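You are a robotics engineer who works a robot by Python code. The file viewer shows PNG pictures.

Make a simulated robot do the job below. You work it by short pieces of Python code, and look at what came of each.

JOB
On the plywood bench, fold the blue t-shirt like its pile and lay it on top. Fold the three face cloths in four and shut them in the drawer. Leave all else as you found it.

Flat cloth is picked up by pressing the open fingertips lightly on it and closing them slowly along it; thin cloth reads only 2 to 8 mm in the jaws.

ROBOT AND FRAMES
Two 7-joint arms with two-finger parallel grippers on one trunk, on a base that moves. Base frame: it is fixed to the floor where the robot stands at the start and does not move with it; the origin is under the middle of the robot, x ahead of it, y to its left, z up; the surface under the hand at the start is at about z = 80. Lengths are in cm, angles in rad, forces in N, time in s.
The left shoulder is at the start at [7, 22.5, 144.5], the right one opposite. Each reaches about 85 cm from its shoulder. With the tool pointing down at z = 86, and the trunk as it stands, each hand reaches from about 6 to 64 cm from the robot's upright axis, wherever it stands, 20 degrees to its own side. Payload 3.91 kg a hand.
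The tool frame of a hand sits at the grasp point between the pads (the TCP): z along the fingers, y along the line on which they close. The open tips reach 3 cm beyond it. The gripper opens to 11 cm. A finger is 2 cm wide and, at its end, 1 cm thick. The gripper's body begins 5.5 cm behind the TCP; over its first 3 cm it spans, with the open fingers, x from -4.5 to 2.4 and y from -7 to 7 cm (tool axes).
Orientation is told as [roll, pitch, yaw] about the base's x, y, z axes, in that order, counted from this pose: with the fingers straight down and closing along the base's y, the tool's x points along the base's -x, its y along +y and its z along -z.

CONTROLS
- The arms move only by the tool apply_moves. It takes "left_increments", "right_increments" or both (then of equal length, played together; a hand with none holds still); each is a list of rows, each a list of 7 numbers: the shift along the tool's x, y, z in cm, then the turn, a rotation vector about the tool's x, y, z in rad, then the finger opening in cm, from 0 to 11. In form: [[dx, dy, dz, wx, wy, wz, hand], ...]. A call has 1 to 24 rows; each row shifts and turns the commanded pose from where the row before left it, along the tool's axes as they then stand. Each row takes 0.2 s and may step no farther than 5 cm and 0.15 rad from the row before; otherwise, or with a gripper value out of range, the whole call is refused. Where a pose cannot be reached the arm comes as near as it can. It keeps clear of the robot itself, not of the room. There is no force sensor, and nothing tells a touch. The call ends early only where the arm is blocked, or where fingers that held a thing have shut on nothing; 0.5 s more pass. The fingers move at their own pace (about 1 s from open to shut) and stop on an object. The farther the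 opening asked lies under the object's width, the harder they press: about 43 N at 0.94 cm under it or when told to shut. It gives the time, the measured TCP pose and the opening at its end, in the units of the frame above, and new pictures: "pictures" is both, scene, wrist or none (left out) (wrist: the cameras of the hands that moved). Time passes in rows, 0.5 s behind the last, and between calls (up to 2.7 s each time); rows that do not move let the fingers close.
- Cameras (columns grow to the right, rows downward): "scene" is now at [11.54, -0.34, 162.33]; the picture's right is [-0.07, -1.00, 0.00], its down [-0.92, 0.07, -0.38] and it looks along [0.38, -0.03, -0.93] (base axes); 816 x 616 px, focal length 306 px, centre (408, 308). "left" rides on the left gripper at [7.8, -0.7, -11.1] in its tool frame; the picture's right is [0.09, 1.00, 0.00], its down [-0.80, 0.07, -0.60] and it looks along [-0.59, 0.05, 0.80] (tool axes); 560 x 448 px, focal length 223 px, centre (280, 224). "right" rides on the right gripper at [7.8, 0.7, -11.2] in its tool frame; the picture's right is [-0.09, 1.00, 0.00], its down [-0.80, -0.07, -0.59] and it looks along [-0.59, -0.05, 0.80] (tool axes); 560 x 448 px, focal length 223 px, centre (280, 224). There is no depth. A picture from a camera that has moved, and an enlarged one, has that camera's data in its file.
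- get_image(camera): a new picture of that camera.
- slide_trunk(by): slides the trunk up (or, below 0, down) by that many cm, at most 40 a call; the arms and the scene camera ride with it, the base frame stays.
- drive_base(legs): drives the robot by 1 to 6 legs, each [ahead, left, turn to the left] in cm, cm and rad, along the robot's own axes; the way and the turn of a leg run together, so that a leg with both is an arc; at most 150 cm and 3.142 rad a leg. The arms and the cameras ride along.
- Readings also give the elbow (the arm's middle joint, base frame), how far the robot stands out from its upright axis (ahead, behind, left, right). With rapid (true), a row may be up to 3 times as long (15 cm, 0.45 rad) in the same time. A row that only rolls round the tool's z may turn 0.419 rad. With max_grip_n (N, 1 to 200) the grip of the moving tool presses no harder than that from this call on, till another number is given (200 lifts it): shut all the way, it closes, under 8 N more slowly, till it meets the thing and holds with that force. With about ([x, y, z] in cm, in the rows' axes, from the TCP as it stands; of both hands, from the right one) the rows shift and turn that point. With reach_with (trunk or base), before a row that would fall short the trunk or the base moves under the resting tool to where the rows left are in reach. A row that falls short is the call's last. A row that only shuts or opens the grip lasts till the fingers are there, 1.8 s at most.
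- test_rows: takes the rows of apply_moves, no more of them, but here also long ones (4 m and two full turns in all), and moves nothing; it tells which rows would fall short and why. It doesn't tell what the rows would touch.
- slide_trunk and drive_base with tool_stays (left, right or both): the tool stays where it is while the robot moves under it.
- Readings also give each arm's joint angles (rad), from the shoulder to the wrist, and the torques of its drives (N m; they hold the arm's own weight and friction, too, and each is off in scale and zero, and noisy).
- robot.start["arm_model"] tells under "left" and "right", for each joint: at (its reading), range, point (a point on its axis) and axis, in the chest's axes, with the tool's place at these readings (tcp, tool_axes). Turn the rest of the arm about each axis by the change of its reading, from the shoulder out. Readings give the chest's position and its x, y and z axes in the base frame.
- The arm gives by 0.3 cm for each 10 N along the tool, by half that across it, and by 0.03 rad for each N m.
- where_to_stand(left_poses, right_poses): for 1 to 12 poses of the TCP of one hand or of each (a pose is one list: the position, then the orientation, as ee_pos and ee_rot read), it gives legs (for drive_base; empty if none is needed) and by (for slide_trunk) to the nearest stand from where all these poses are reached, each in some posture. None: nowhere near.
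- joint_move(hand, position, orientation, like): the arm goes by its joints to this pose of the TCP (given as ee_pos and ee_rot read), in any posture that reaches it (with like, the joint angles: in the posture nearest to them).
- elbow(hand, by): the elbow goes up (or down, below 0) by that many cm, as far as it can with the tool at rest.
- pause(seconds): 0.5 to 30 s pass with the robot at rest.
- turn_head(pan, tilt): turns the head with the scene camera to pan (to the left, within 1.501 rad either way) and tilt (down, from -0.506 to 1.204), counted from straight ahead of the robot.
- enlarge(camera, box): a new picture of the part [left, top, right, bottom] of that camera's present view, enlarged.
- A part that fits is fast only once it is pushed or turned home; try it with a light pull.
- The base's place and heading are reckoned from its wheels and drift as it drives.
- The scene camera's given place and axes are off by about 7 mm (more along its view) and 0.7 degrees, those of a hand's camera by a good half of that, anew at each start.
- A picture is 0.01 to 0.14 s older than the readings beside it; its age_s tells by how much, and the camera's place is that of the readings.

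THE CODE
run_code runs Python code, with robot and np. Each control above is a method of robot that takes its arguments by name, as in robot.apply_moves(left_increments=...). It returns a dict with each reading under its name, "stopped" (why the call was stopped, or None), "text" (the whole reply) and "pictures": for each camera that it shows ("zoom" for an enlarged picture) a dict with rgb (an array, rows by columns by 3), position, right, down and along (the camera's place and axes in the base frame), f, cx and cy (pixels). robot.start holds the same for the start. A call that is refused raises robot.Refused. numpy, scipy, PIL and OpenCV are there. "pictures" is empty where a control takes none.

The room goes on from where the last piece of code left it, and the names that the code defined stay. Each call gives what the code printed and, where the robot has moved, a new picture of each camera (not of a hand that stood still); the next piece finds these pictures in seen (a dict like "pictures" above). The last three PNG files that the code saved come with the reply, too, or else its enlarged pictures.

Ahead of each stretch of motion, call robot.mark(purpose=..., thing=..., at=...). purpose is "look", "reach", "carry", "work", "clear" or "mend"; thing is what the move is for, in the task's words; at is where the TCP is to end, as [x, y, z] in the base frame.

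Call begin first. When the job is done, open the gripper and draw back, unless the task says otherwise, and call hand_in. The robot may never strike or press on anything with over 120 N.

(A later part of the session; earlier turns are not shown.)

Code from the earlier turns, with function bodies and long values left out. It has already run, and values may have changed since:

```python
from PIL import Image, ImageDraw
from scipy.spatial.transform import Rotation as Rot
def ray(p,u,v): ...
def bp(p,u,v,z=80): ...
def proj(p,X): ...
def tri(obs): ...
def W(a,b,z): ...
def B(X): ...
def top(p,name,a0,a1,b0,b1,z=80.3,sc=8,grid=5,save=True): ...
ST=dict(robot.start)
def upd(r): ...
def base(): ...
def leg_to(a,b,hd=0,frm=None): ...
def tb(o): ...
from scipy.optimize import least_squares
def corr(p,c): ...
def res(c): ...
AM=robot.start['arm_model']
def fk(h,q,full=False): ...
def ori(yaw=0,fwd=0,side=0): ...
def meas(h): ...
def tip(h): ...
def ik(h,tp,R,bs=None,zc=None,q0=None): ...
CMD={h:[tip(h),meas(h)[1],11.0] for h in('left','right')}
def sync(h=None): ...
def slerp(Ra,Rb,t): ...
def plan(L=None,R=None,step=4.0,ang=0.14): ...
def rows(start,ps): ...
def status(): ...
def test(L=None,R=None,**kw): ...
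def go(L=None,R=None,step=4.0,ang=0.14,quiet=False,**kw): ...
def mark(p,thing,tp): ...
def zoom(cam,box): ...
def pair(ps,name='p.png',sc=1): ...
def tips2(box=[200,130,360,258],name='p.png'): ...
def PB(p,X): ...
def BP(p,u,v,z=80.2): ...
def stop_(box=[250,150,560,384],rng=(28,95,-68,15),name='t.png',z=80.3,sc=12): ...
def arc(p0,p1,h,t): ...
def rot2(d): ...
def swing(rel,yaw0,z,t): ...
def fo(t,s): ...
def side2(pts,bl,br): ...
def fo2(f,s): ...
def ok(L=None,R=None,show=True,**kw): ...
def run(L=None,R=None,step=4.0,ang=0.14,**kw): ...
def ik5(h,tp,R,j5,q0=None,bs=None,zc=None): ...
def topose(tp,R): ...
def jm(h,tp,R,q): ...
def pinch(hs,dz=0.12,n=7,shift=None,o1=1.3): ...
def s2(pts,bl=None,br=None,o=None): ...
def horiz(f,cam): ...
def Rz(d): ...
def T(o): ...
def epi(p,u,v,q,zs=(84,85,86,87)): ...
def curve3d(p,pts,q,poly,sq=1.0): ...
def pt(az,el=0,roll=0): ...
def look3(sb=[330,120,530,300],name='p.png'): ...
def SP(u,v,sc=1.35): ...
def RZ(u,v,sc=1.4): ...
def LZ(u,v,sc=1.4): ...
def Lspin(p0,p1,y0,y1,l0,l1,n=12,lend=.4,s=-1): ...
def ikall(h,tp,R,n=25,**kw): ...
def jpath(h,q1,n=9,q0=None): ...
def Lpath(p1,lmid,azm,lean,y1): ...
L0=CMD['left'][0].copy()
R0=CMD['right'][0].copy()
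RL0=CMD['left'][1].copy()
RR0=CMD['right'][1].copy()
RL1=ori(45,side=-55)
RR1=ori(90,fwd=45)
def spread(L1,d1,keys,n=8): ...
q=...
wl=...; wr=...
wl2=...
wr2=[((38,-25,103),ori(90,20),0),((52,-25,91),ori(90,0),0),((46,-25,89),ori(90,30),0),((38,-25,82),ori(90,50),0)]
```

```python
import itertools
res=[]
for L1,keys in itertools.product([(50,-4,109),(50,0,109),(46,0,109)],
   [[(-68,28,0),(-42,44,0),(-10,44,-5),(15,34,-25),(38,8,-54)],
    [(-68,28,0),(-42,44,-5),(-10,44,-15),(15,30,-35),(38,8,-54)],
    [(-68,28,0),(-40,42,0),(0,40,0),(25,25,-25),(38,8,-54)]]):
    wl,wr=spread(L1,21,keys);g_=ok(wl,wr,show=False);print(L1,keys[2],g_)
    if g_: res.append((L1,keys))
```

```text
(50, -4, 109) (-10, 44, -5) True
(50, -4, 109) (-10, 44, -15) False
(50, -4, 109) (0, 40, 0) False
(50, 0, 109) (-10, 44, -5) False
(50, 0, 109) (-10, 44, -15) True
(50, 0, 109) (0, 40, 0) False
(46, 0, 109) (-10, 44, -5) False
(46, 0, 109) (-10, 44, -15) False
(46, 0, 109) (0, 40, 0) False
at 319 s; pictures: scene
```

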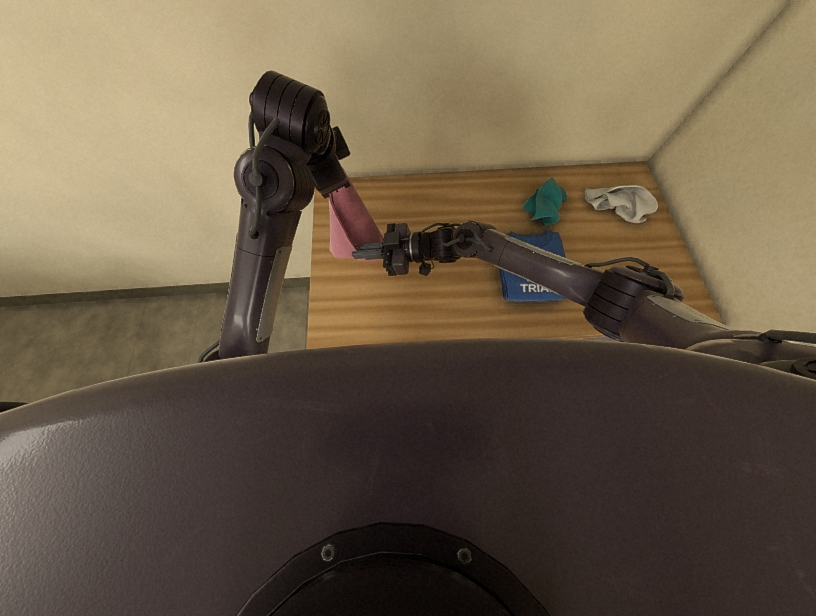

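```python
wl,wr=spread(*([res[0][0],21,res[0][1]]))
mark('work','pink face cloth',(50,-25,109))
go(wl,wr)
s_,l,r=look3([290,150,500,310]);pair([l,r],'p.png',1.4)
```

```text
left tip [ 50.26  -3.75 109.04] err [0.26 0.25 0.04] rot err 0.049 open 0.27 q [ 0.57  0.69 -0.55  1.48 -1.26  0.08  2.5 ] tq [14.38  3.23  7.3   5.86  0.9   1.06 -0.05]
right tip [ 49.86 -24.82 108.8 ] err [-0.14  0.18 -0.2 ] rot err 0.003 open 0.27 q [ 0.83  0.81 -1.26  2.05 -0.73 -1.18  0.47] tq [ 9.19  2.16  5.94  4.48  1.02 -0.53 -0.18]
base [ -2.88 -13.81  -0.01] chest z 144.33 t 326.6
at 327 s; pictures: scene, right, left, s.png, p.png
```

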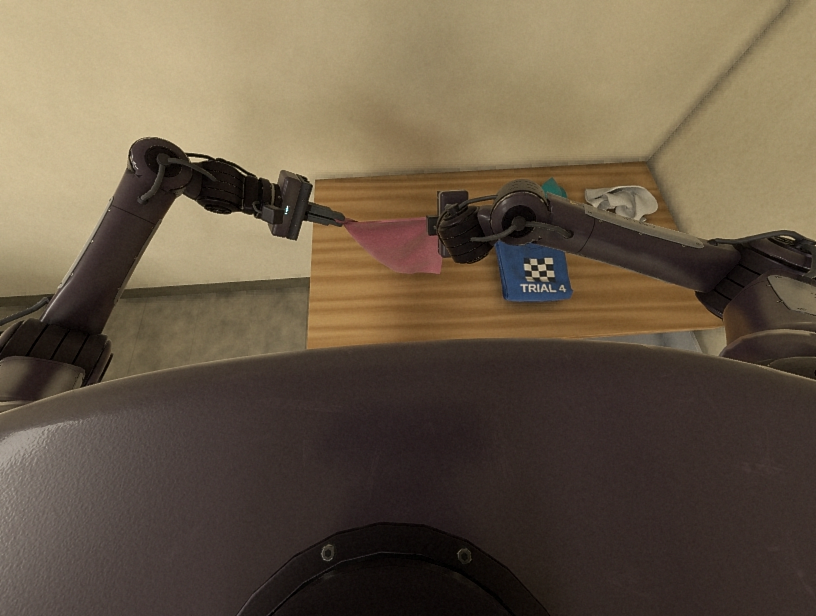

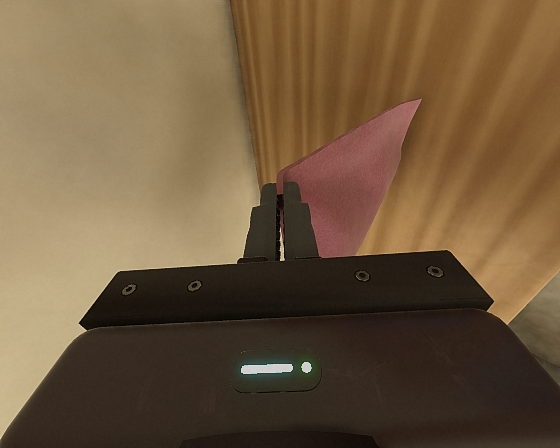

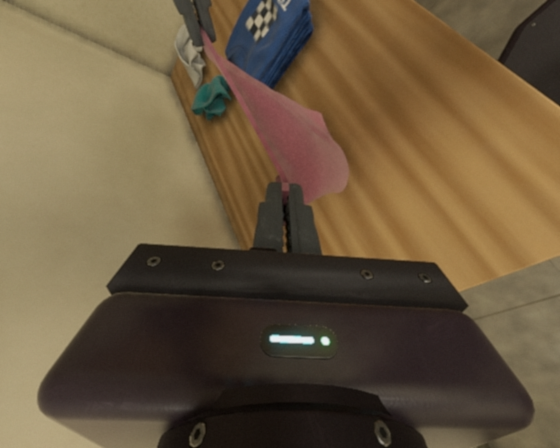

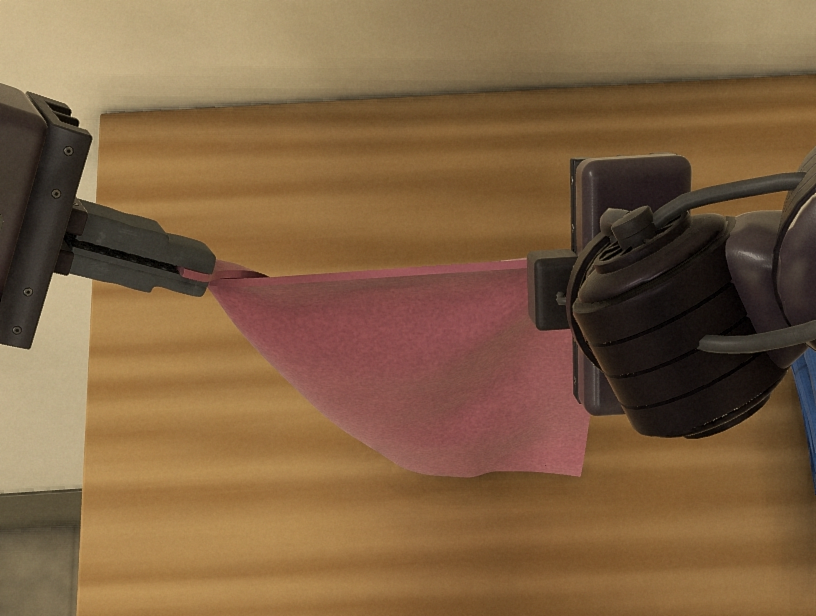

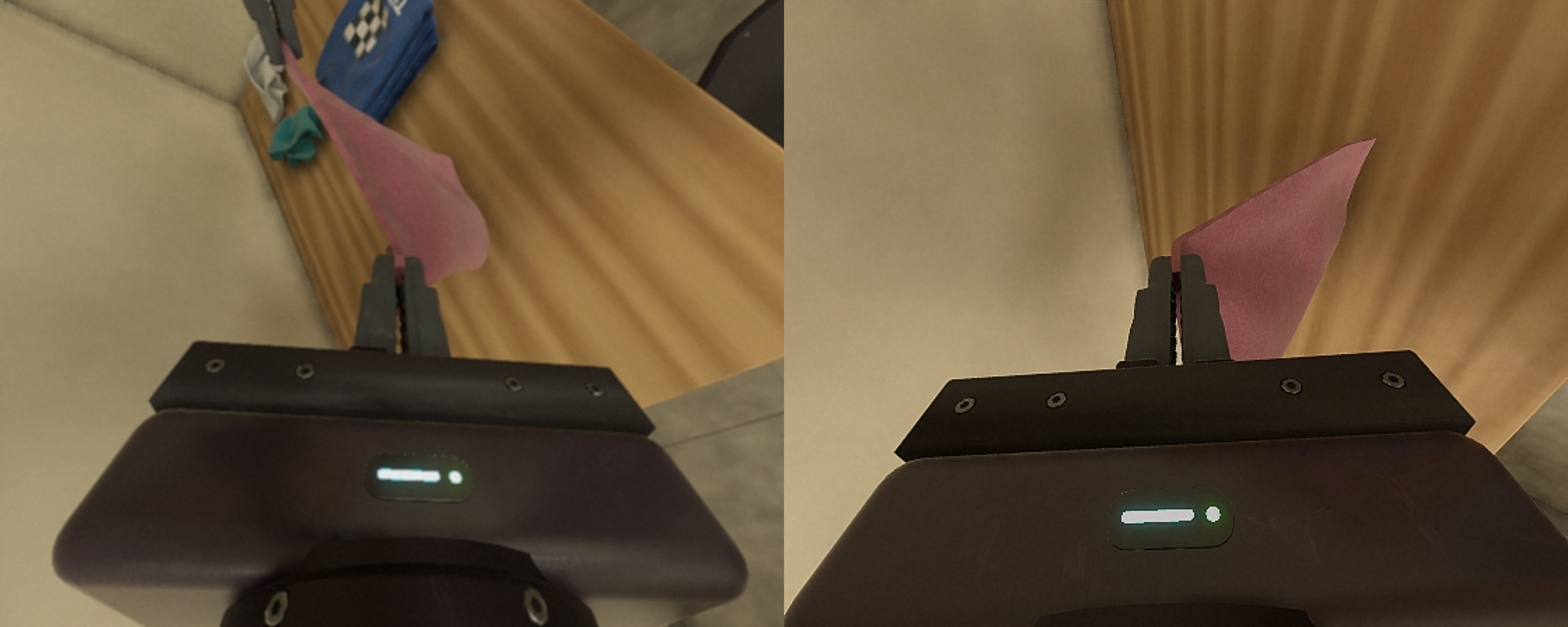

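```python
print(np.array(AM['left']['range']))
for yaw,fwd,side in [(45,0,-70),(55,0,-70),(65,0,-70),(45,0,-80),(55,0,-80),(70,0,-80),(90,0,-80),(60,-15,-70),(60,15,-70),(75,15,-70),(60,25,-70)]:
    R_=ori(yaw,fwd,side);q,e=ik('left',(48,-4,108),R_)
    print((yaw,fwd,side),'z',R_[:,2],'-x',-R_[:,0],q,round(e,2),ok(L=[((48,-4,108),R_,0)],show=False))
a,b=tips2([220,90,380,218])
```

```text
[[-1.15  2.97]
 [-0.4   2.57]
 [-2.57  2.57]
 [ 0.03  2.51]
 [-1.47  1.47]
 [-2.01  2.01]
 [-3.    3.  ]]
(45, 0, -70) z [ 0.   -0.94 -0.34] -x [ 0.71  0.24 -0.66] [ 0.58  0.62 -0.55  1.15 -1.38  0.43  2.41] 0.0 True
(55, 0, -70) z [ 0.   -0.94 -0.34] -x [ 0.57  0.28 -0.77] [ 0.58  0.6  -0.52  1.14 -1.4   0.4   2.58] 0.0 True
(65, 0, -70) z [ 0.   -0.94 -0.34] -x [ 0.42  0.31 -0.85] [ 0.57  0.59 -0.5   1.13 -1.42  0.39  2.74] 0.0 True
(45, 0, -80) z [ 0.   -0.98 -0.17] -x [ 0.71  0.12 -0.7 ] [ 0.63  0.58 -0.62  0.96 -1.42  0.64  2.26] 0.0 True
(55, 0, -80) z [ 0.   -0.98 -0.17] -x [ 0.57  0.14 -0.81] [ 0.63  0.58 -0.62  0.96 -1.42  0.64  2.43] 0.0 True
(70, 0, -80) z [ 0.   -0.98 -0.17] -x [ 0.34  0.16 -0.93] [ 0.63  0.58 -0.62  0.96 -1.42  0.64  2.69] 0.0 True
(90, 0, -80) z [ 0.   -0.98 -0.17] -x [ 0.    0.17 -0.98] [ 0.72  0.56 -0.77  0.83 -1.42  0.76  2.95] 1.45 True
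(60, -15, -70) z [-0.2  -0.93 -0.32] -x [ 0.36  0.23 -0.9 ] [ 1.    0.56 -1.21  0.8  -1.42  0.89  2.67] 0.01 True
(60, 15, -70) z [ 0.2  -0.93 -0.32] -x [ 0.61  0.37 -0.7 ] [ 0.31  0.64 -0.34  1.41 -1.17  0.33  2.65] 0.0 True
(75, 15, -70) z [ 0.2  -0.93 -0.32] -x [ 0.39  0.37 -0.84] [ 0.3   0.61 -0.29  1.4  -1.22  0.3   2.88] 0.0 True
(60, 25, -70) z [ 0.32 -0.91 -0.27] -x [ 0.66  0.42 -0.62] [ 0.15  0.63 -0.25  1.53 -1.03  0.3   2.57] 0.0 True
at 327 s; pictures: scene, p.png
```

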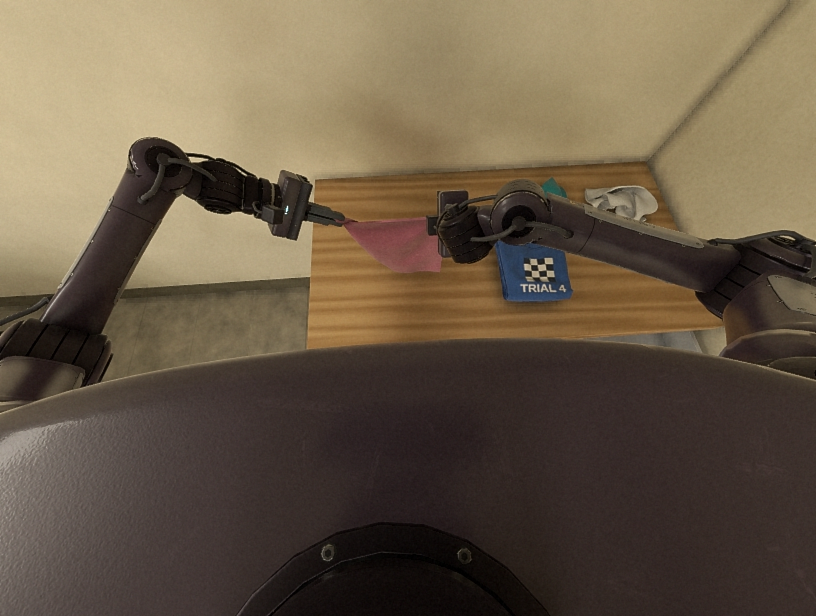

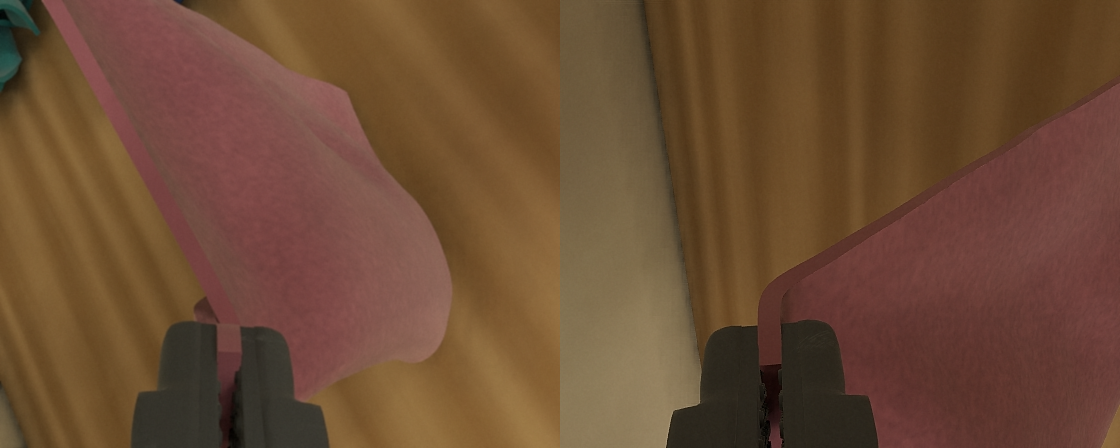

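```python
mark('work','pink face cloth',(42,-25,107.5))
run([((43,-4,107.5),ori(80,0,-84),0)],[((43,-25,107.5),ori(90,5),0)])
s_,l,r=look3([290,180,500,340]);pair([l,r],'p.png',1.4)
```

```text
left tip [ 43.22  -3.69 107.53] err [0.22 0.31 0.03] rot err 0.046 open 0.27 q [ 0.42  0.69 -0.57  1.25 -1.29  0.69  2.95] tq [12.42  3.66  6.32  6.36 -0.03  1.55 -0.03]
right tip [ 42.9  -24.79 107.37] err [-0.1   0.21 -0.13] rot err 0.007 open 0.27 q [ 1.37  0.6  -1.57  1.8  -1.46 -0.27  1.19] tq [10.86  0.51  6.55  1.74  0.15  0.03 -0.06]
base [ -2.88 -13.81  -0.01] chest z 144.33 t 329.9
at 330 s; pictures: scene, right, left, s.png, p.png
```

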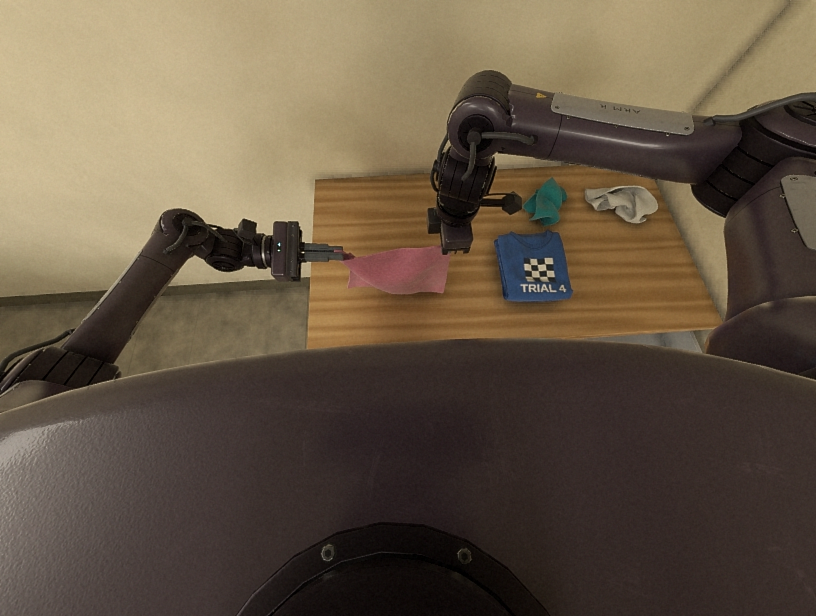

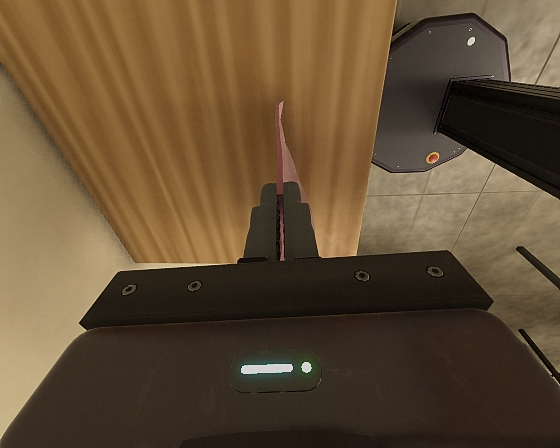

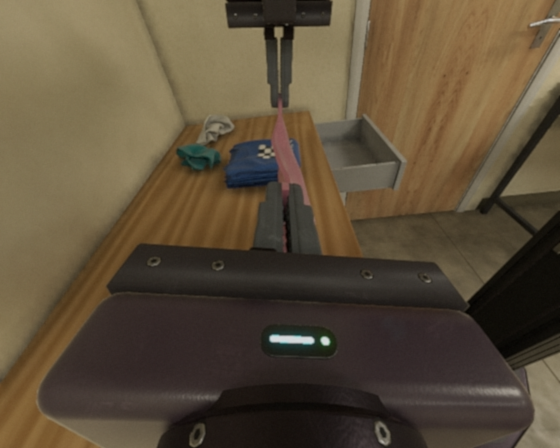

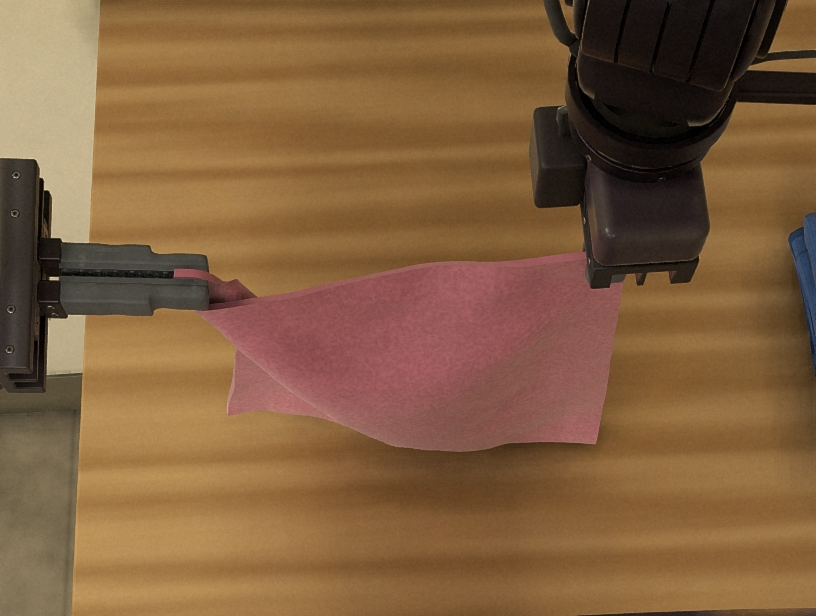

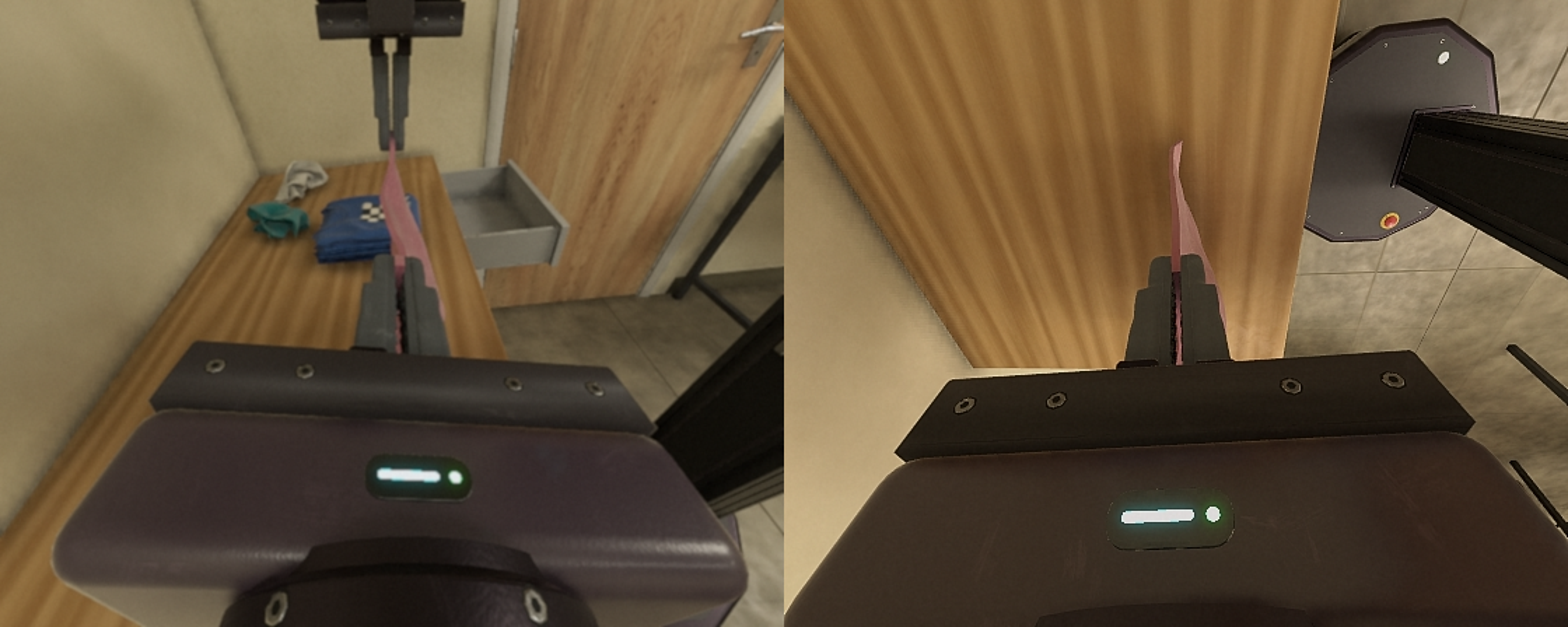

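```python
tb([(s_,597,443),(r,281,100)])
print(BP(s_,229,413,82),BP(s_,597,443,82))
z1=zoom('scene',[325,235,385,280]);a=zoom('left',[230,90,350,230])
pair([z1,a],'p.png',1.2)
for px in [(200,312),(235,279),(257,297),(450,262),(585,254)]: print(px,BP(s_,*px,107),BP(s_,*px,104))
```

```text
[ 44.89 -27.49  79.3 ] [0.32 0.32]
[47.94  0.07 82.  ] [ 43.47 -27.28  82.  ]
(200, 312) [ 41.64  -2.82 107.  ] [ 43.47  -2.2  104.  ]
(235, 279) [ 43.57  -4.7  107.  ] [ 45.5   -4.18 104.  ]
(257, 297) [ 42.35  -5.88 107.  ] [ 44.22  -5.43 104.  ]
(450, 262) [ 43.81 -16.42 107.  ] [ 45.75 -16.55 104.  ]
(585, 254) [ 43.78 -23.85 107.  ] [ 45.73 -24.38 104.  ]
at 333 s; pictures: p.png
```

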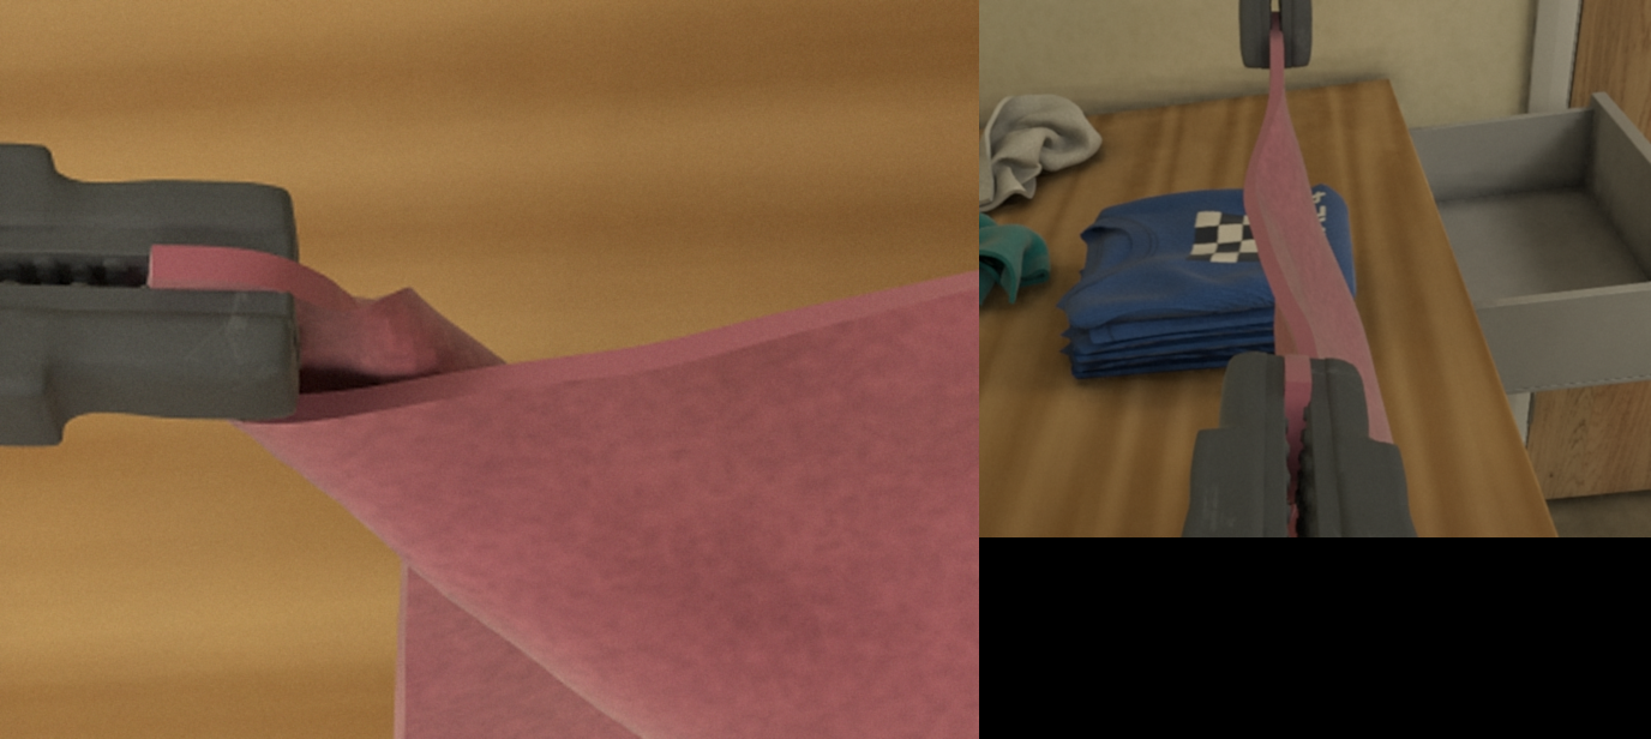

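```python
RLn=ori(78,0,-84)
def test_lay(bl,br,an=37):
    L=[((34,bl,110.5),RLn,0),((41,bl,106),RLn,0),((an+15,bl,94.5),ori(70,0,-75),0),((an+8,bl,89),ori(35,0,-60),0),((an+1.5,bl,82.2),ori(0,0,-45),0)]
    R=[((34,br,110.5),ori(90,5),0),((41,br,106),ori(90,5),0),((an+15,br,94.5),ori(90,10),0),((an+8,br,89),ori(90,30),0),((an+1.5,br,82.2),ori(90,45),0)]
    return L,R
L_,R_=test_lay(-2,-27.5)
for k in range(1,6): print(k,ok(L_[:k],R_[:k]))
```

```text
1 True
2 True
10 rows: left hand would fall short: row 10 (row 10: joint 7 at its end (1 is at the shoulder); short by 0.8 cm and 0.0 rad; another posture of the arm reaches the last pose; with reach_with the robot looks for a place from which the rows are in reach)
3 False
15 rows: left hand would fall short: row 10 (row 10: joint 7 at its end (1 is at the shoulder); short by 0.8 cm and 0.0 rad; another posture of the arm reaches the last pose; with reach_with the robot looks for a place from which the rows are in reach)
4 False
20 rows: left hand would fall short: row 10 (row 10: joint 7 at its end (1 is at the shoulder); short by 0.8 cm and 0.0 rad; another posture of the arm reaches the last pose; with reach_with the robot looks for a place from which the rows are in reach)
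5 False
at 333 s; pictures: scene
```

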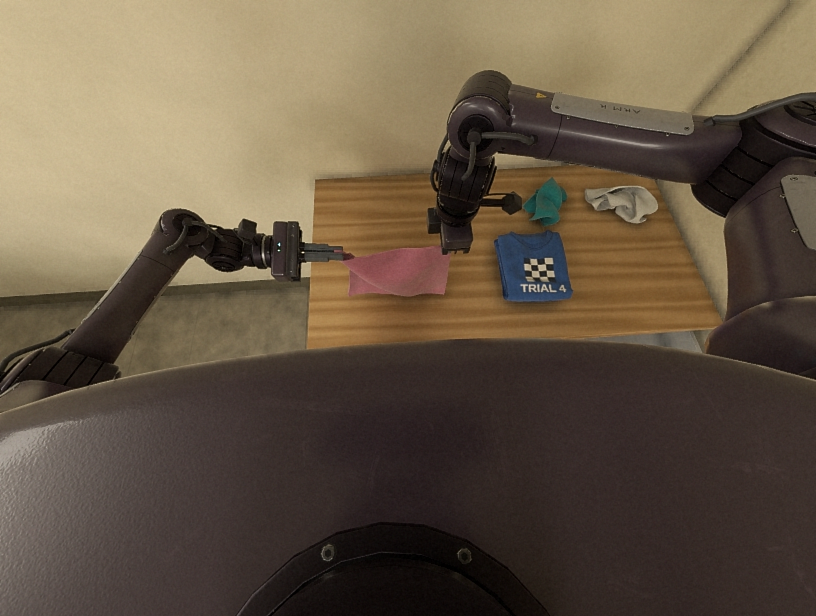

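```python
mark('work','pink face cloth',(35,-28,111))
run([((35,-2.5,111),RLn,0,5)],[((35,-28,111),ori(90,5),0,5)])
s_,l,r=look3([290,200,500,360]);pair([l,r],'p.png',1.4)
```

```text
left tip [ 34.96  -2.84 111.01] err [-0.04 -0.34  0.01] rot err 0.041 open 0.27 q [ 0.01  0.74 -0.18  1.66 -1.34  0.59  3.01] tq [ 8.41  6.98  8.5   3.04 -0.04  0.67 -0.12]
right tip [ 34.8  -27.33 110.97] err [-0.2   0.67 -0.03] rot err 0.015 open 0.27 q [ 1.7   0.75 -1.86  2.21 -1.32 -0.13  1.43] tq [ 9.27  2.31  2.58 -0.93 -3.28 -0.35 -0.12]
base [ -2.88 -13.82  -0.01] chest z 144.32 t 334.2
at 335 s; pictures: scene, right, left, s.png, p.png
```

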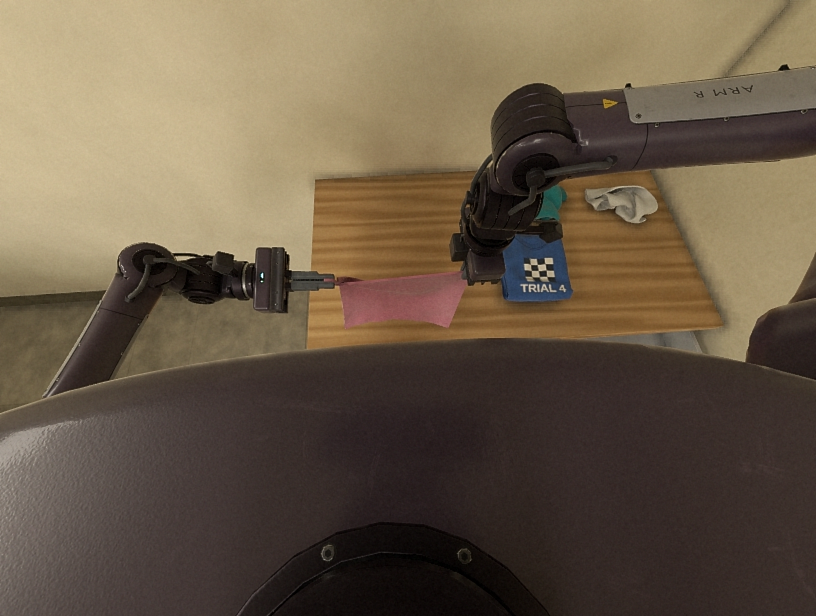

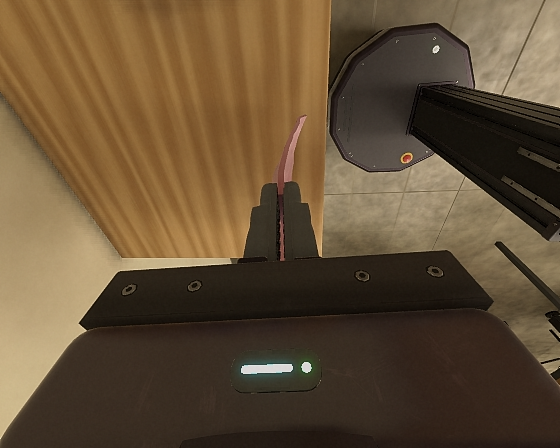

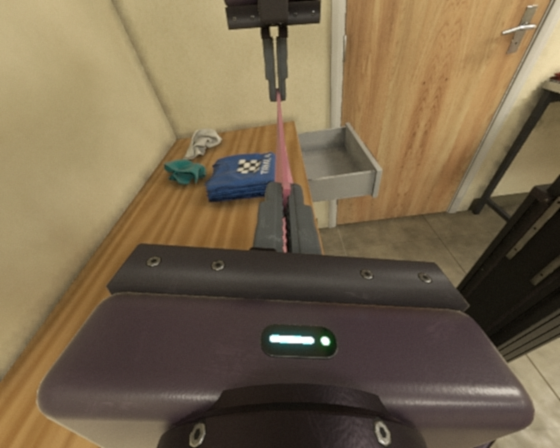

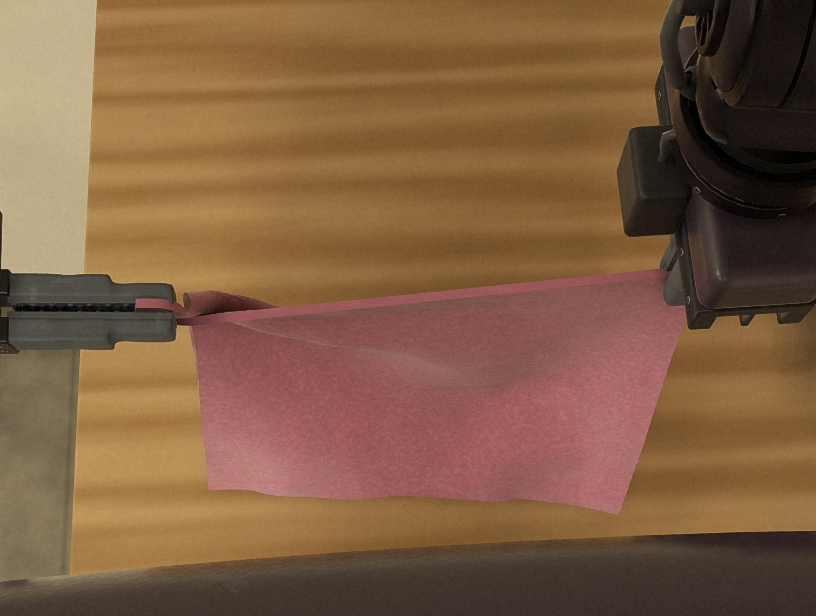

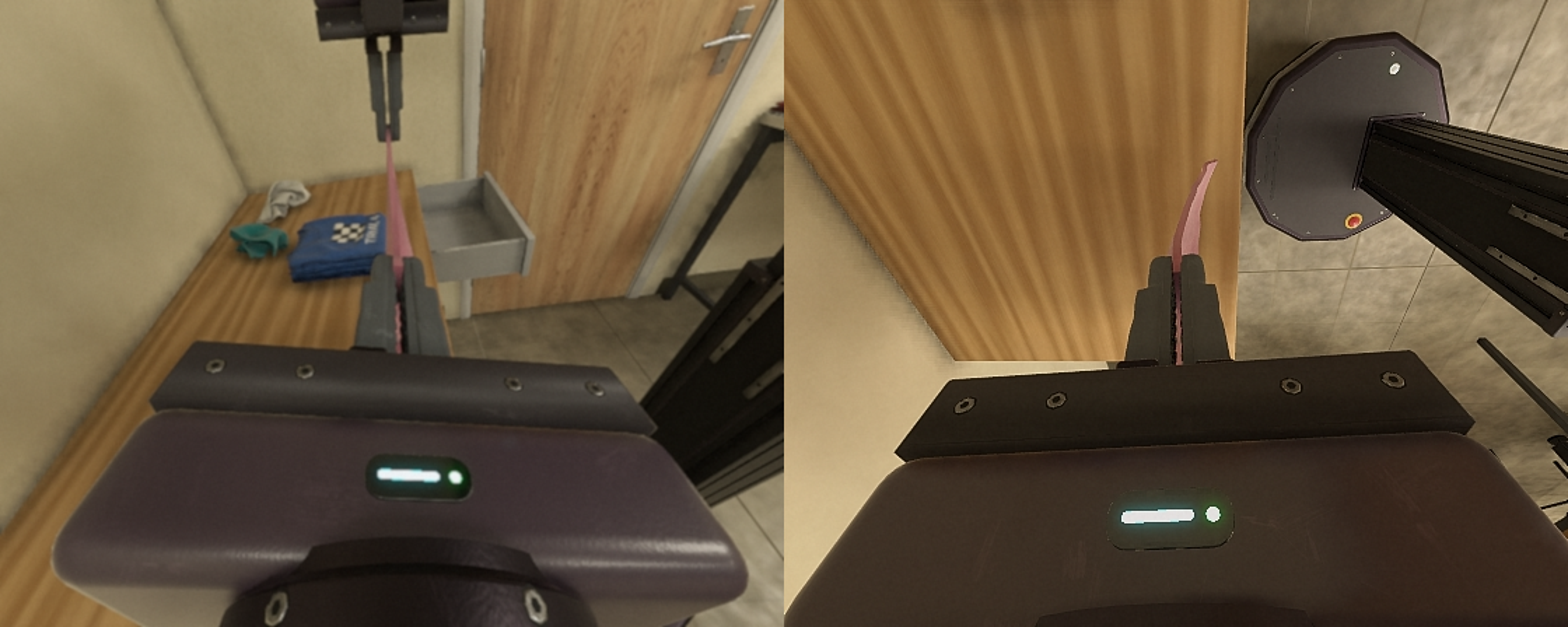

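```python
z1=zoom('scene',[322,265,372,303]);z2=zoom('right',[230,150,340,280]);a=zoom('left',[245,150,335,260])
Image.fromarray(z1['rgb']).save('s.png');pair([a,z2],'p.png',1.4)
tb([(s_,619,514),(r,304,115)])
print(BP(s_,208,489,82),BP(s_,619,514,82))
```

```text
[ 32.61 -27.05  81.75] [0.83 0.83]
[35.86  1.57 82.  ] [ 31.86 -27.5   82.  ]
at 338 s; pictures: s.png, p.png
```

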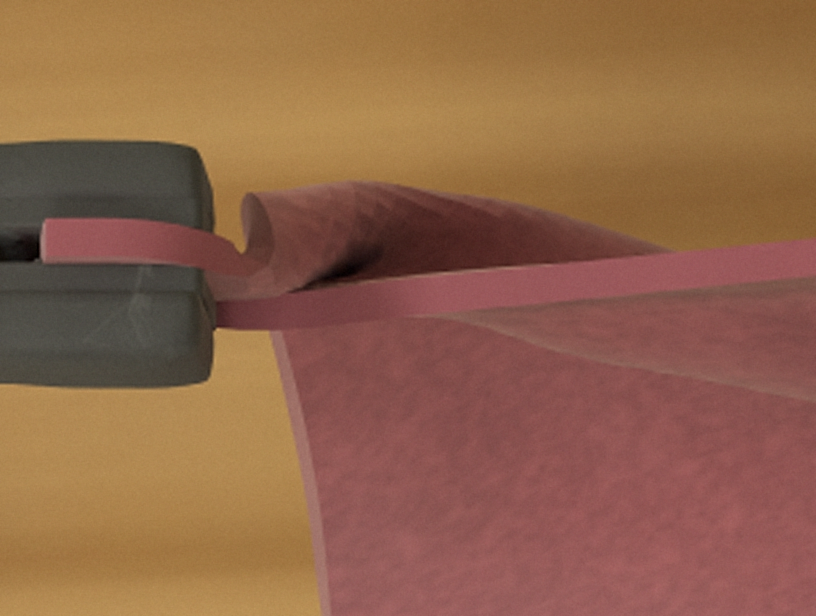

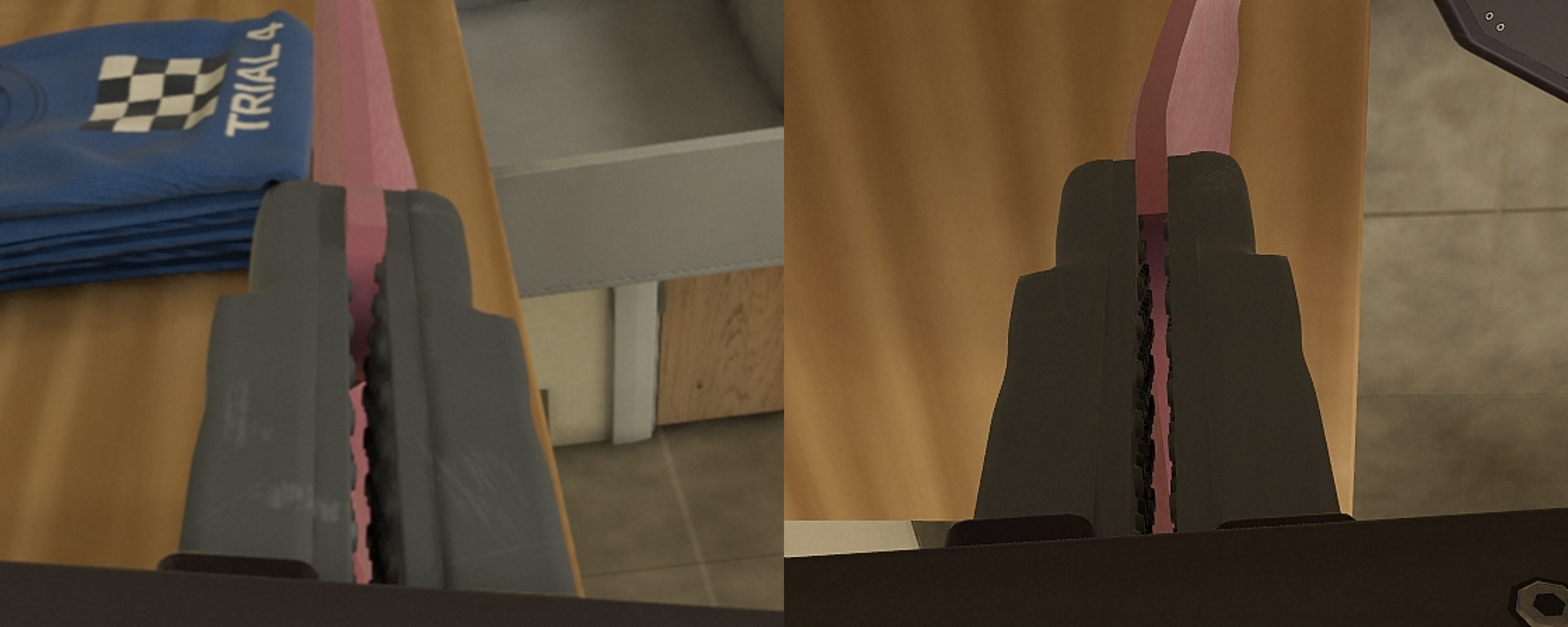

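```python
def best_ori(h,tp,Rt,elmax=None,q0=None,margin=0.12,zc=None,bs=None):
    bs=base() if bs is None else bs; zc=ST['chest position'][2] if zc is None else zc
    Rc=Rot.from_euler('z',bs[2]).as_matrix();rg=np.array(AM[h]['range'])
    q0=np.array(ST[h+'_joint angles']) if q0 is None else np.array(q0);q0=np.clip(q0,rg[:,0]+margin+.01,rg[:,1]-margin-.01)
    def f(q):
        p,R=fk(h,q);return Rc@(p+3*R[:,2]+[.45,0,0])+[bs[0],bs[1],zc],Rc@R
    def rs(q):
        X,R=f(q);e=[3*(X-np.array(tp)),3*Rot.from_matrix(R@Rt.T).as_rotvec(),0.8*(q-q0)[:4]]
        if elmax is not None: e.append([100*max(0,R[2,2]-np.sin(np.radians(elmax)))])
        return np.concatenate(e)
    s=least_squares(rs,q0,bounds=(rg[:,0]+margin,rg[:,1]-margin));X,R=f(s.x)
    return s.x,R,np.degrees(Rot.from_matrix(R@Rt.T).magnitude())
print('now',np.degrees(Rot.from_matrix(CMD['left'][1]@ori(-90).T).magnitude()))
q=None
for tp,fw,el in [((41,-3,106),0,None),((52,-3,94.5),0,None),((45,-3,89),45,-25),((38.5,-3,82.3),90,-40)]:
    q,R,an=best_ori('left',tp,ori(-90,fw),el,q0=q);print(tp,q,'z',R[:,2],'-x',-R[:,0],'y',R[:,1],round(an))
```

```text
now 171.08957564280854
(41, -3, 106) [ 0.78  0.82 -0.99  1.96 -1.35 -0.47  0.85] z [ 0.19 -0.28 -0.94] -x [-0.03 -0.96  0.28] y [0.98 0.03 0.19] 20
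(52, -3, 94.5) [ 0.87  0.37 -1.08  1.12 -1.26 -0.66  0.44] z [ 0.12 -0.05 -0.99] -x [-0.   -1.    0.05] y [0.99 0.   0.12] 7
(45, -3, 89) [ 0.37  0.6  -1.43  1.59  0.54 -0.9  -0.55] z [ 0.7   0.02 -0.71] -x [ 0.01 -1.   -0.01] y [0.71 0.   0.7 ] 1
(38.5, -3, 82.3) [ 0.22  0.5  -1.54  1.36  0.83 -0.63 -0.62] z [ 0.77 -0.01 -0.64] -x [-0.01 -1.    0.  ] y [ 0.64 -0.    0.77] 40
at 338 s; pictures: none, as the robot has not moved
```

```python
def best2(h,tp,Rt,elmax=None,q0=None,margin=0.1,zc=None,bs=None):
    bs=base() if bs is None else bs; zc=ST['chest position'][2] if zc is None else zc
    Rc=Rot.from_euler('z',bs[2]).as_matrix();rg=np.array(AM[h]['range']).copy()
    lo=rg[:,0]+margin;hi=rg[:,1]-margin;lo[6]=2.75;hi[4]=-1.0
    q0=np.array(ST[h+'_joint angles']) if q0 is None else np.array(q0);q0=np.clip(q0,lo+.01,hi-.01)
    def f(q):
        p,R=fk(h,q);return Rc@(p+3*R[:,2]+[.45,0,0])+[bs[0],bs[1],zc],Rc@R
    def rs(q):
        X,R=f(q);e=[3*(X-np.array(tp)),(R-Rt).ravel(),0.3*(q-q0)[:4]]
        if elmax is not None: e.append([30*max(0,R[2,2]-np.sin(np.radians(elmax)))])
        return np.concatenate(e)
    s=least_squares(rs,q0,bounds=(lo,hi));X,R=f(s.x)
    return s.x,R,np.degrees(Rot.from_matrix(R@Rt.T).magnitude())
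q=None
for tp,fw,el in [((41,-3,106),0,None),((52,-3,94.5),0,None),((45,-3,89),45,-25),((38.5,-3,82.3),90,-30)]:
    q,R,an=best2('left',tp,ori(-90,fw),el,q0=q);print(tp,q,'z',R[:,2],'-x',-R[:,0],'y',R[:,1],round(an))
```

```text
(41, -3, 106) [ 1.88 -0.17 -2.47  2.05 -1.21 -0.57  2.75] z [ 0.64  0.22 -0.73] -x [ 0.44 -0.89  0.12] y [0.63 0.4  0.67] 51
(52, -3, 94.5) [ 1.47 -0.07 -2.47  1.33 -1.03 -0.56  2.75] z [ 0.58  0.33 -0.75] -x [ 0.78 -0.47  0.4 ] y [0.22 0.82 0.53] 77
(45, -3, 89) [ 0.99 -0.17 -2.47  1.06 -1.33 -1.2   2.75] z [ 0.83  0.35 -0.44] -x [ 0.52 -0.77  0.37] y [0.21 0.53 0.82] 46
(38.5, -3, 82.3) [ 0.78 -0.2  -2.47  0.87 -1.2  -1.22  2.75] z [ 0.77  0.39 -0.5 ] -x [ 0.61 -0.68  0.41] y [0.18 0.62 0.76] 53
at 338 s; pictures: none, as the robot has not moved
```

```python
def best3(h,tp,zt,q0=None,margin=0.1,zc=None,bs=None):
    bs=base() if bs is None else bs; zc=ST['chest position'][2] if zc is None else zc
    Rc=Rot.from_euler('z',bs[2]).as_matrix();rg=np.array(AM[h]['range']).copy()
    lo=rg[:,0]+margin;hi=rg[:,1]-margin;lo[6]=2.8;hi[6]=2.85;hi[4]=-1.1;lo[2]=-1.2;lo[1]=0.1
    q0=np.array(ST[h+'_joint angles']) if q0 is None else np.array(q0);q0=np.clip(q0,lo+.01,hi-.01)
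    zt=np.array(zt)/np.linalg.norm(zt)
    def f(q):
        p,R=fk(h,q);return Rc@(p+3*R[:,2]+[.45,0,0])+[bs[0],bs[1],zc],Rc@R
    def rs(q):
        X,R=f(q);return np.concatenate([3*(X-np.array(tp)),5*(R[:,2]-zt),0.3*(q-q0)[:4]])
    s=least_squares(rs,q0,bounds=(lo,hi));X,R=f(s.x)
    return s.x,R
for tp,fw,zt in [((41,-3,106),0,(0.3,-.8,-.4)),((41,-3,106),0,(0.6,-.6,-.4)),((52,-3,94.5),0,(0.4,-.6,-.6)),((52,-3,94.5),0,(0.6,-.4,-.6)),((38.5,-3,82.3),90,(.6,-.5,-.6)),((38.5,-3,82.3),90,(.4,-.5,-.75)),((38.5,-3,82.3),90,(.75,-.2,-.62))]:
    q,R=best3('left',tp,zt);print(tp,q,'z',R[:,2],'-x',-R[:,0],'y',R[:,1],round(np.degrees(Rot.from_matrix(R@ori(-90,fw).T).magnitude())))
```

```text
(41, -3, 106) [-0.12  0.62 -0.06  1.8  -1.1   0.08  2.85] z [ 0.32 -0.85 -0.42] -x [ 0.42  0.53 -0.74] y [-0.85 -0.06 -0.52] 168
(41, -3, 106) [-0.38  0.1   0.25  2.   -1.1  -0.33  2.85] z [ 0.6  -0.67 -0.44] -x [ 0.08  0.59 -0.8 ] y [-0.8  -0.44 -0.41] 168
(52, -3, 94.5) [ 0.15  0.12  0.14  1.27 -1.1  -0.55  2.85] z [ 0.42 -0.64 -0.64] -x [-0.18  0.63 -0.75] y [-0.89 -0.43 -0.15] 160
(52, -3, 94.5) [ 0.15  0.1   0.16  1.28 -1.1  -0.59  2.85] z [ 0.42 -0.63 -0.65] -x [-0.19  0.64 -0.74] y [-0.89 -0.44 -0.15] 160
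(38.5, -3, 82.3) [-0.08  0.1   0.24  0.97 -1.1  -0.15  2.85] z [ 0.45 -0.75 -0.49] -x [-0.49  0.25 -0.84] y [-0.75 -0.62  0.25] 106
(38.5, -3, 82.3) [-0.04  0.1   0.18  1.12 -1.1  -0.52  2.85] z [ 0.24 -0.67 -0.7 ] -x [-0.44  0.57 -0.7 ] y [-0.86 -0.48  0.16] 126
(38.5, -3, 82.3) [-0.06  0.1   0.25  0.79 -1.1   0.15  2.85] z [ 0.61 -0.73 -0.32] -x [-0.48 -0.01 -0.88] y [-0.64 -0.68  0.36] 91
at 338 s; pictures: none, as the robot has not moved
```

```python
bl,br=-3.2,-27.3
L_=[((42,bl,106.8),ori(78,5,-75),0),((52.5,bl,95),ori(78,15,-62),0)]
R_=[((42,br,106.8),ori(90,10),0),((52.5,br,95),ori(90,15),0)]
print(ok(L_,R_,step=2.5))
for Rr in [ori(90,15,-45),ori(100,15,-45),ori(110,15,-45),ori(100,25,-42)]:
    print(ok(L_+[((46,bl,90),slerp(L_[1][1],Rr,.5),0),((39,bl,82.3),Rr,0)],R_+[((46,br,90),ori(90,30),0),((39,br,82.3),ori(90,45),0)]))
```

```text
True
True
True
True
True
at 338 s; pictures: scene
```

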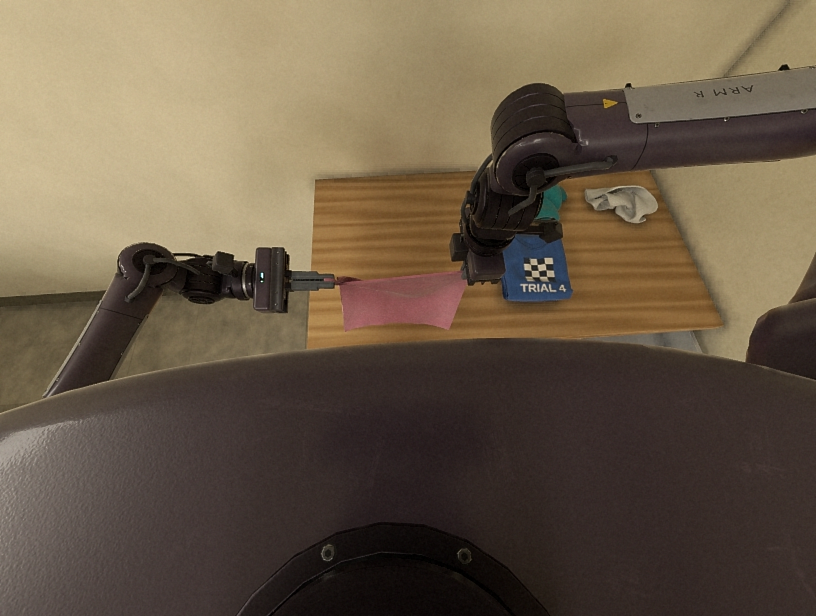

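```python
mark('work','pink face cloth',(52.5,br,95))
go(L_,R_,step=2.5)
s_=stop_([280,190,500,356],(28,62,-40,14),'t.png',z=80.4,sc=16)
l=robot.get_image(camera='left')['pictures']['left'];r=robot.get_image(camera='right')['pictures']['right'];pair([l,r],'p.png',1.4)
```

```text
left tip [52.91 -2.98 95.27] err [0.41 0.22 0.27] rot err 0.035 open 0.27 q [ 0.59  0.49 -0.67  0.83 -1.1   0.35  2.65] tq [15.    6.63  6.17  3.7   0.79 -0.02 -0.17]
right tip [ 52.39 -26.68  94.95] err [-0.11  0.62 -0.05] rot err 0.013 open 0.27 q [ 1.41  0.46 -2.03  1.42 -0.86 -0.28  0.94] tq [12.93  3.75  3.42 -1.51 -1.33 -1.8  -0.07]
base [ -2.88 -13.81  -0.01] chest z 144.28 t 340.2
at 341 s; pictures: scene, right, left, t.png, p.png
```

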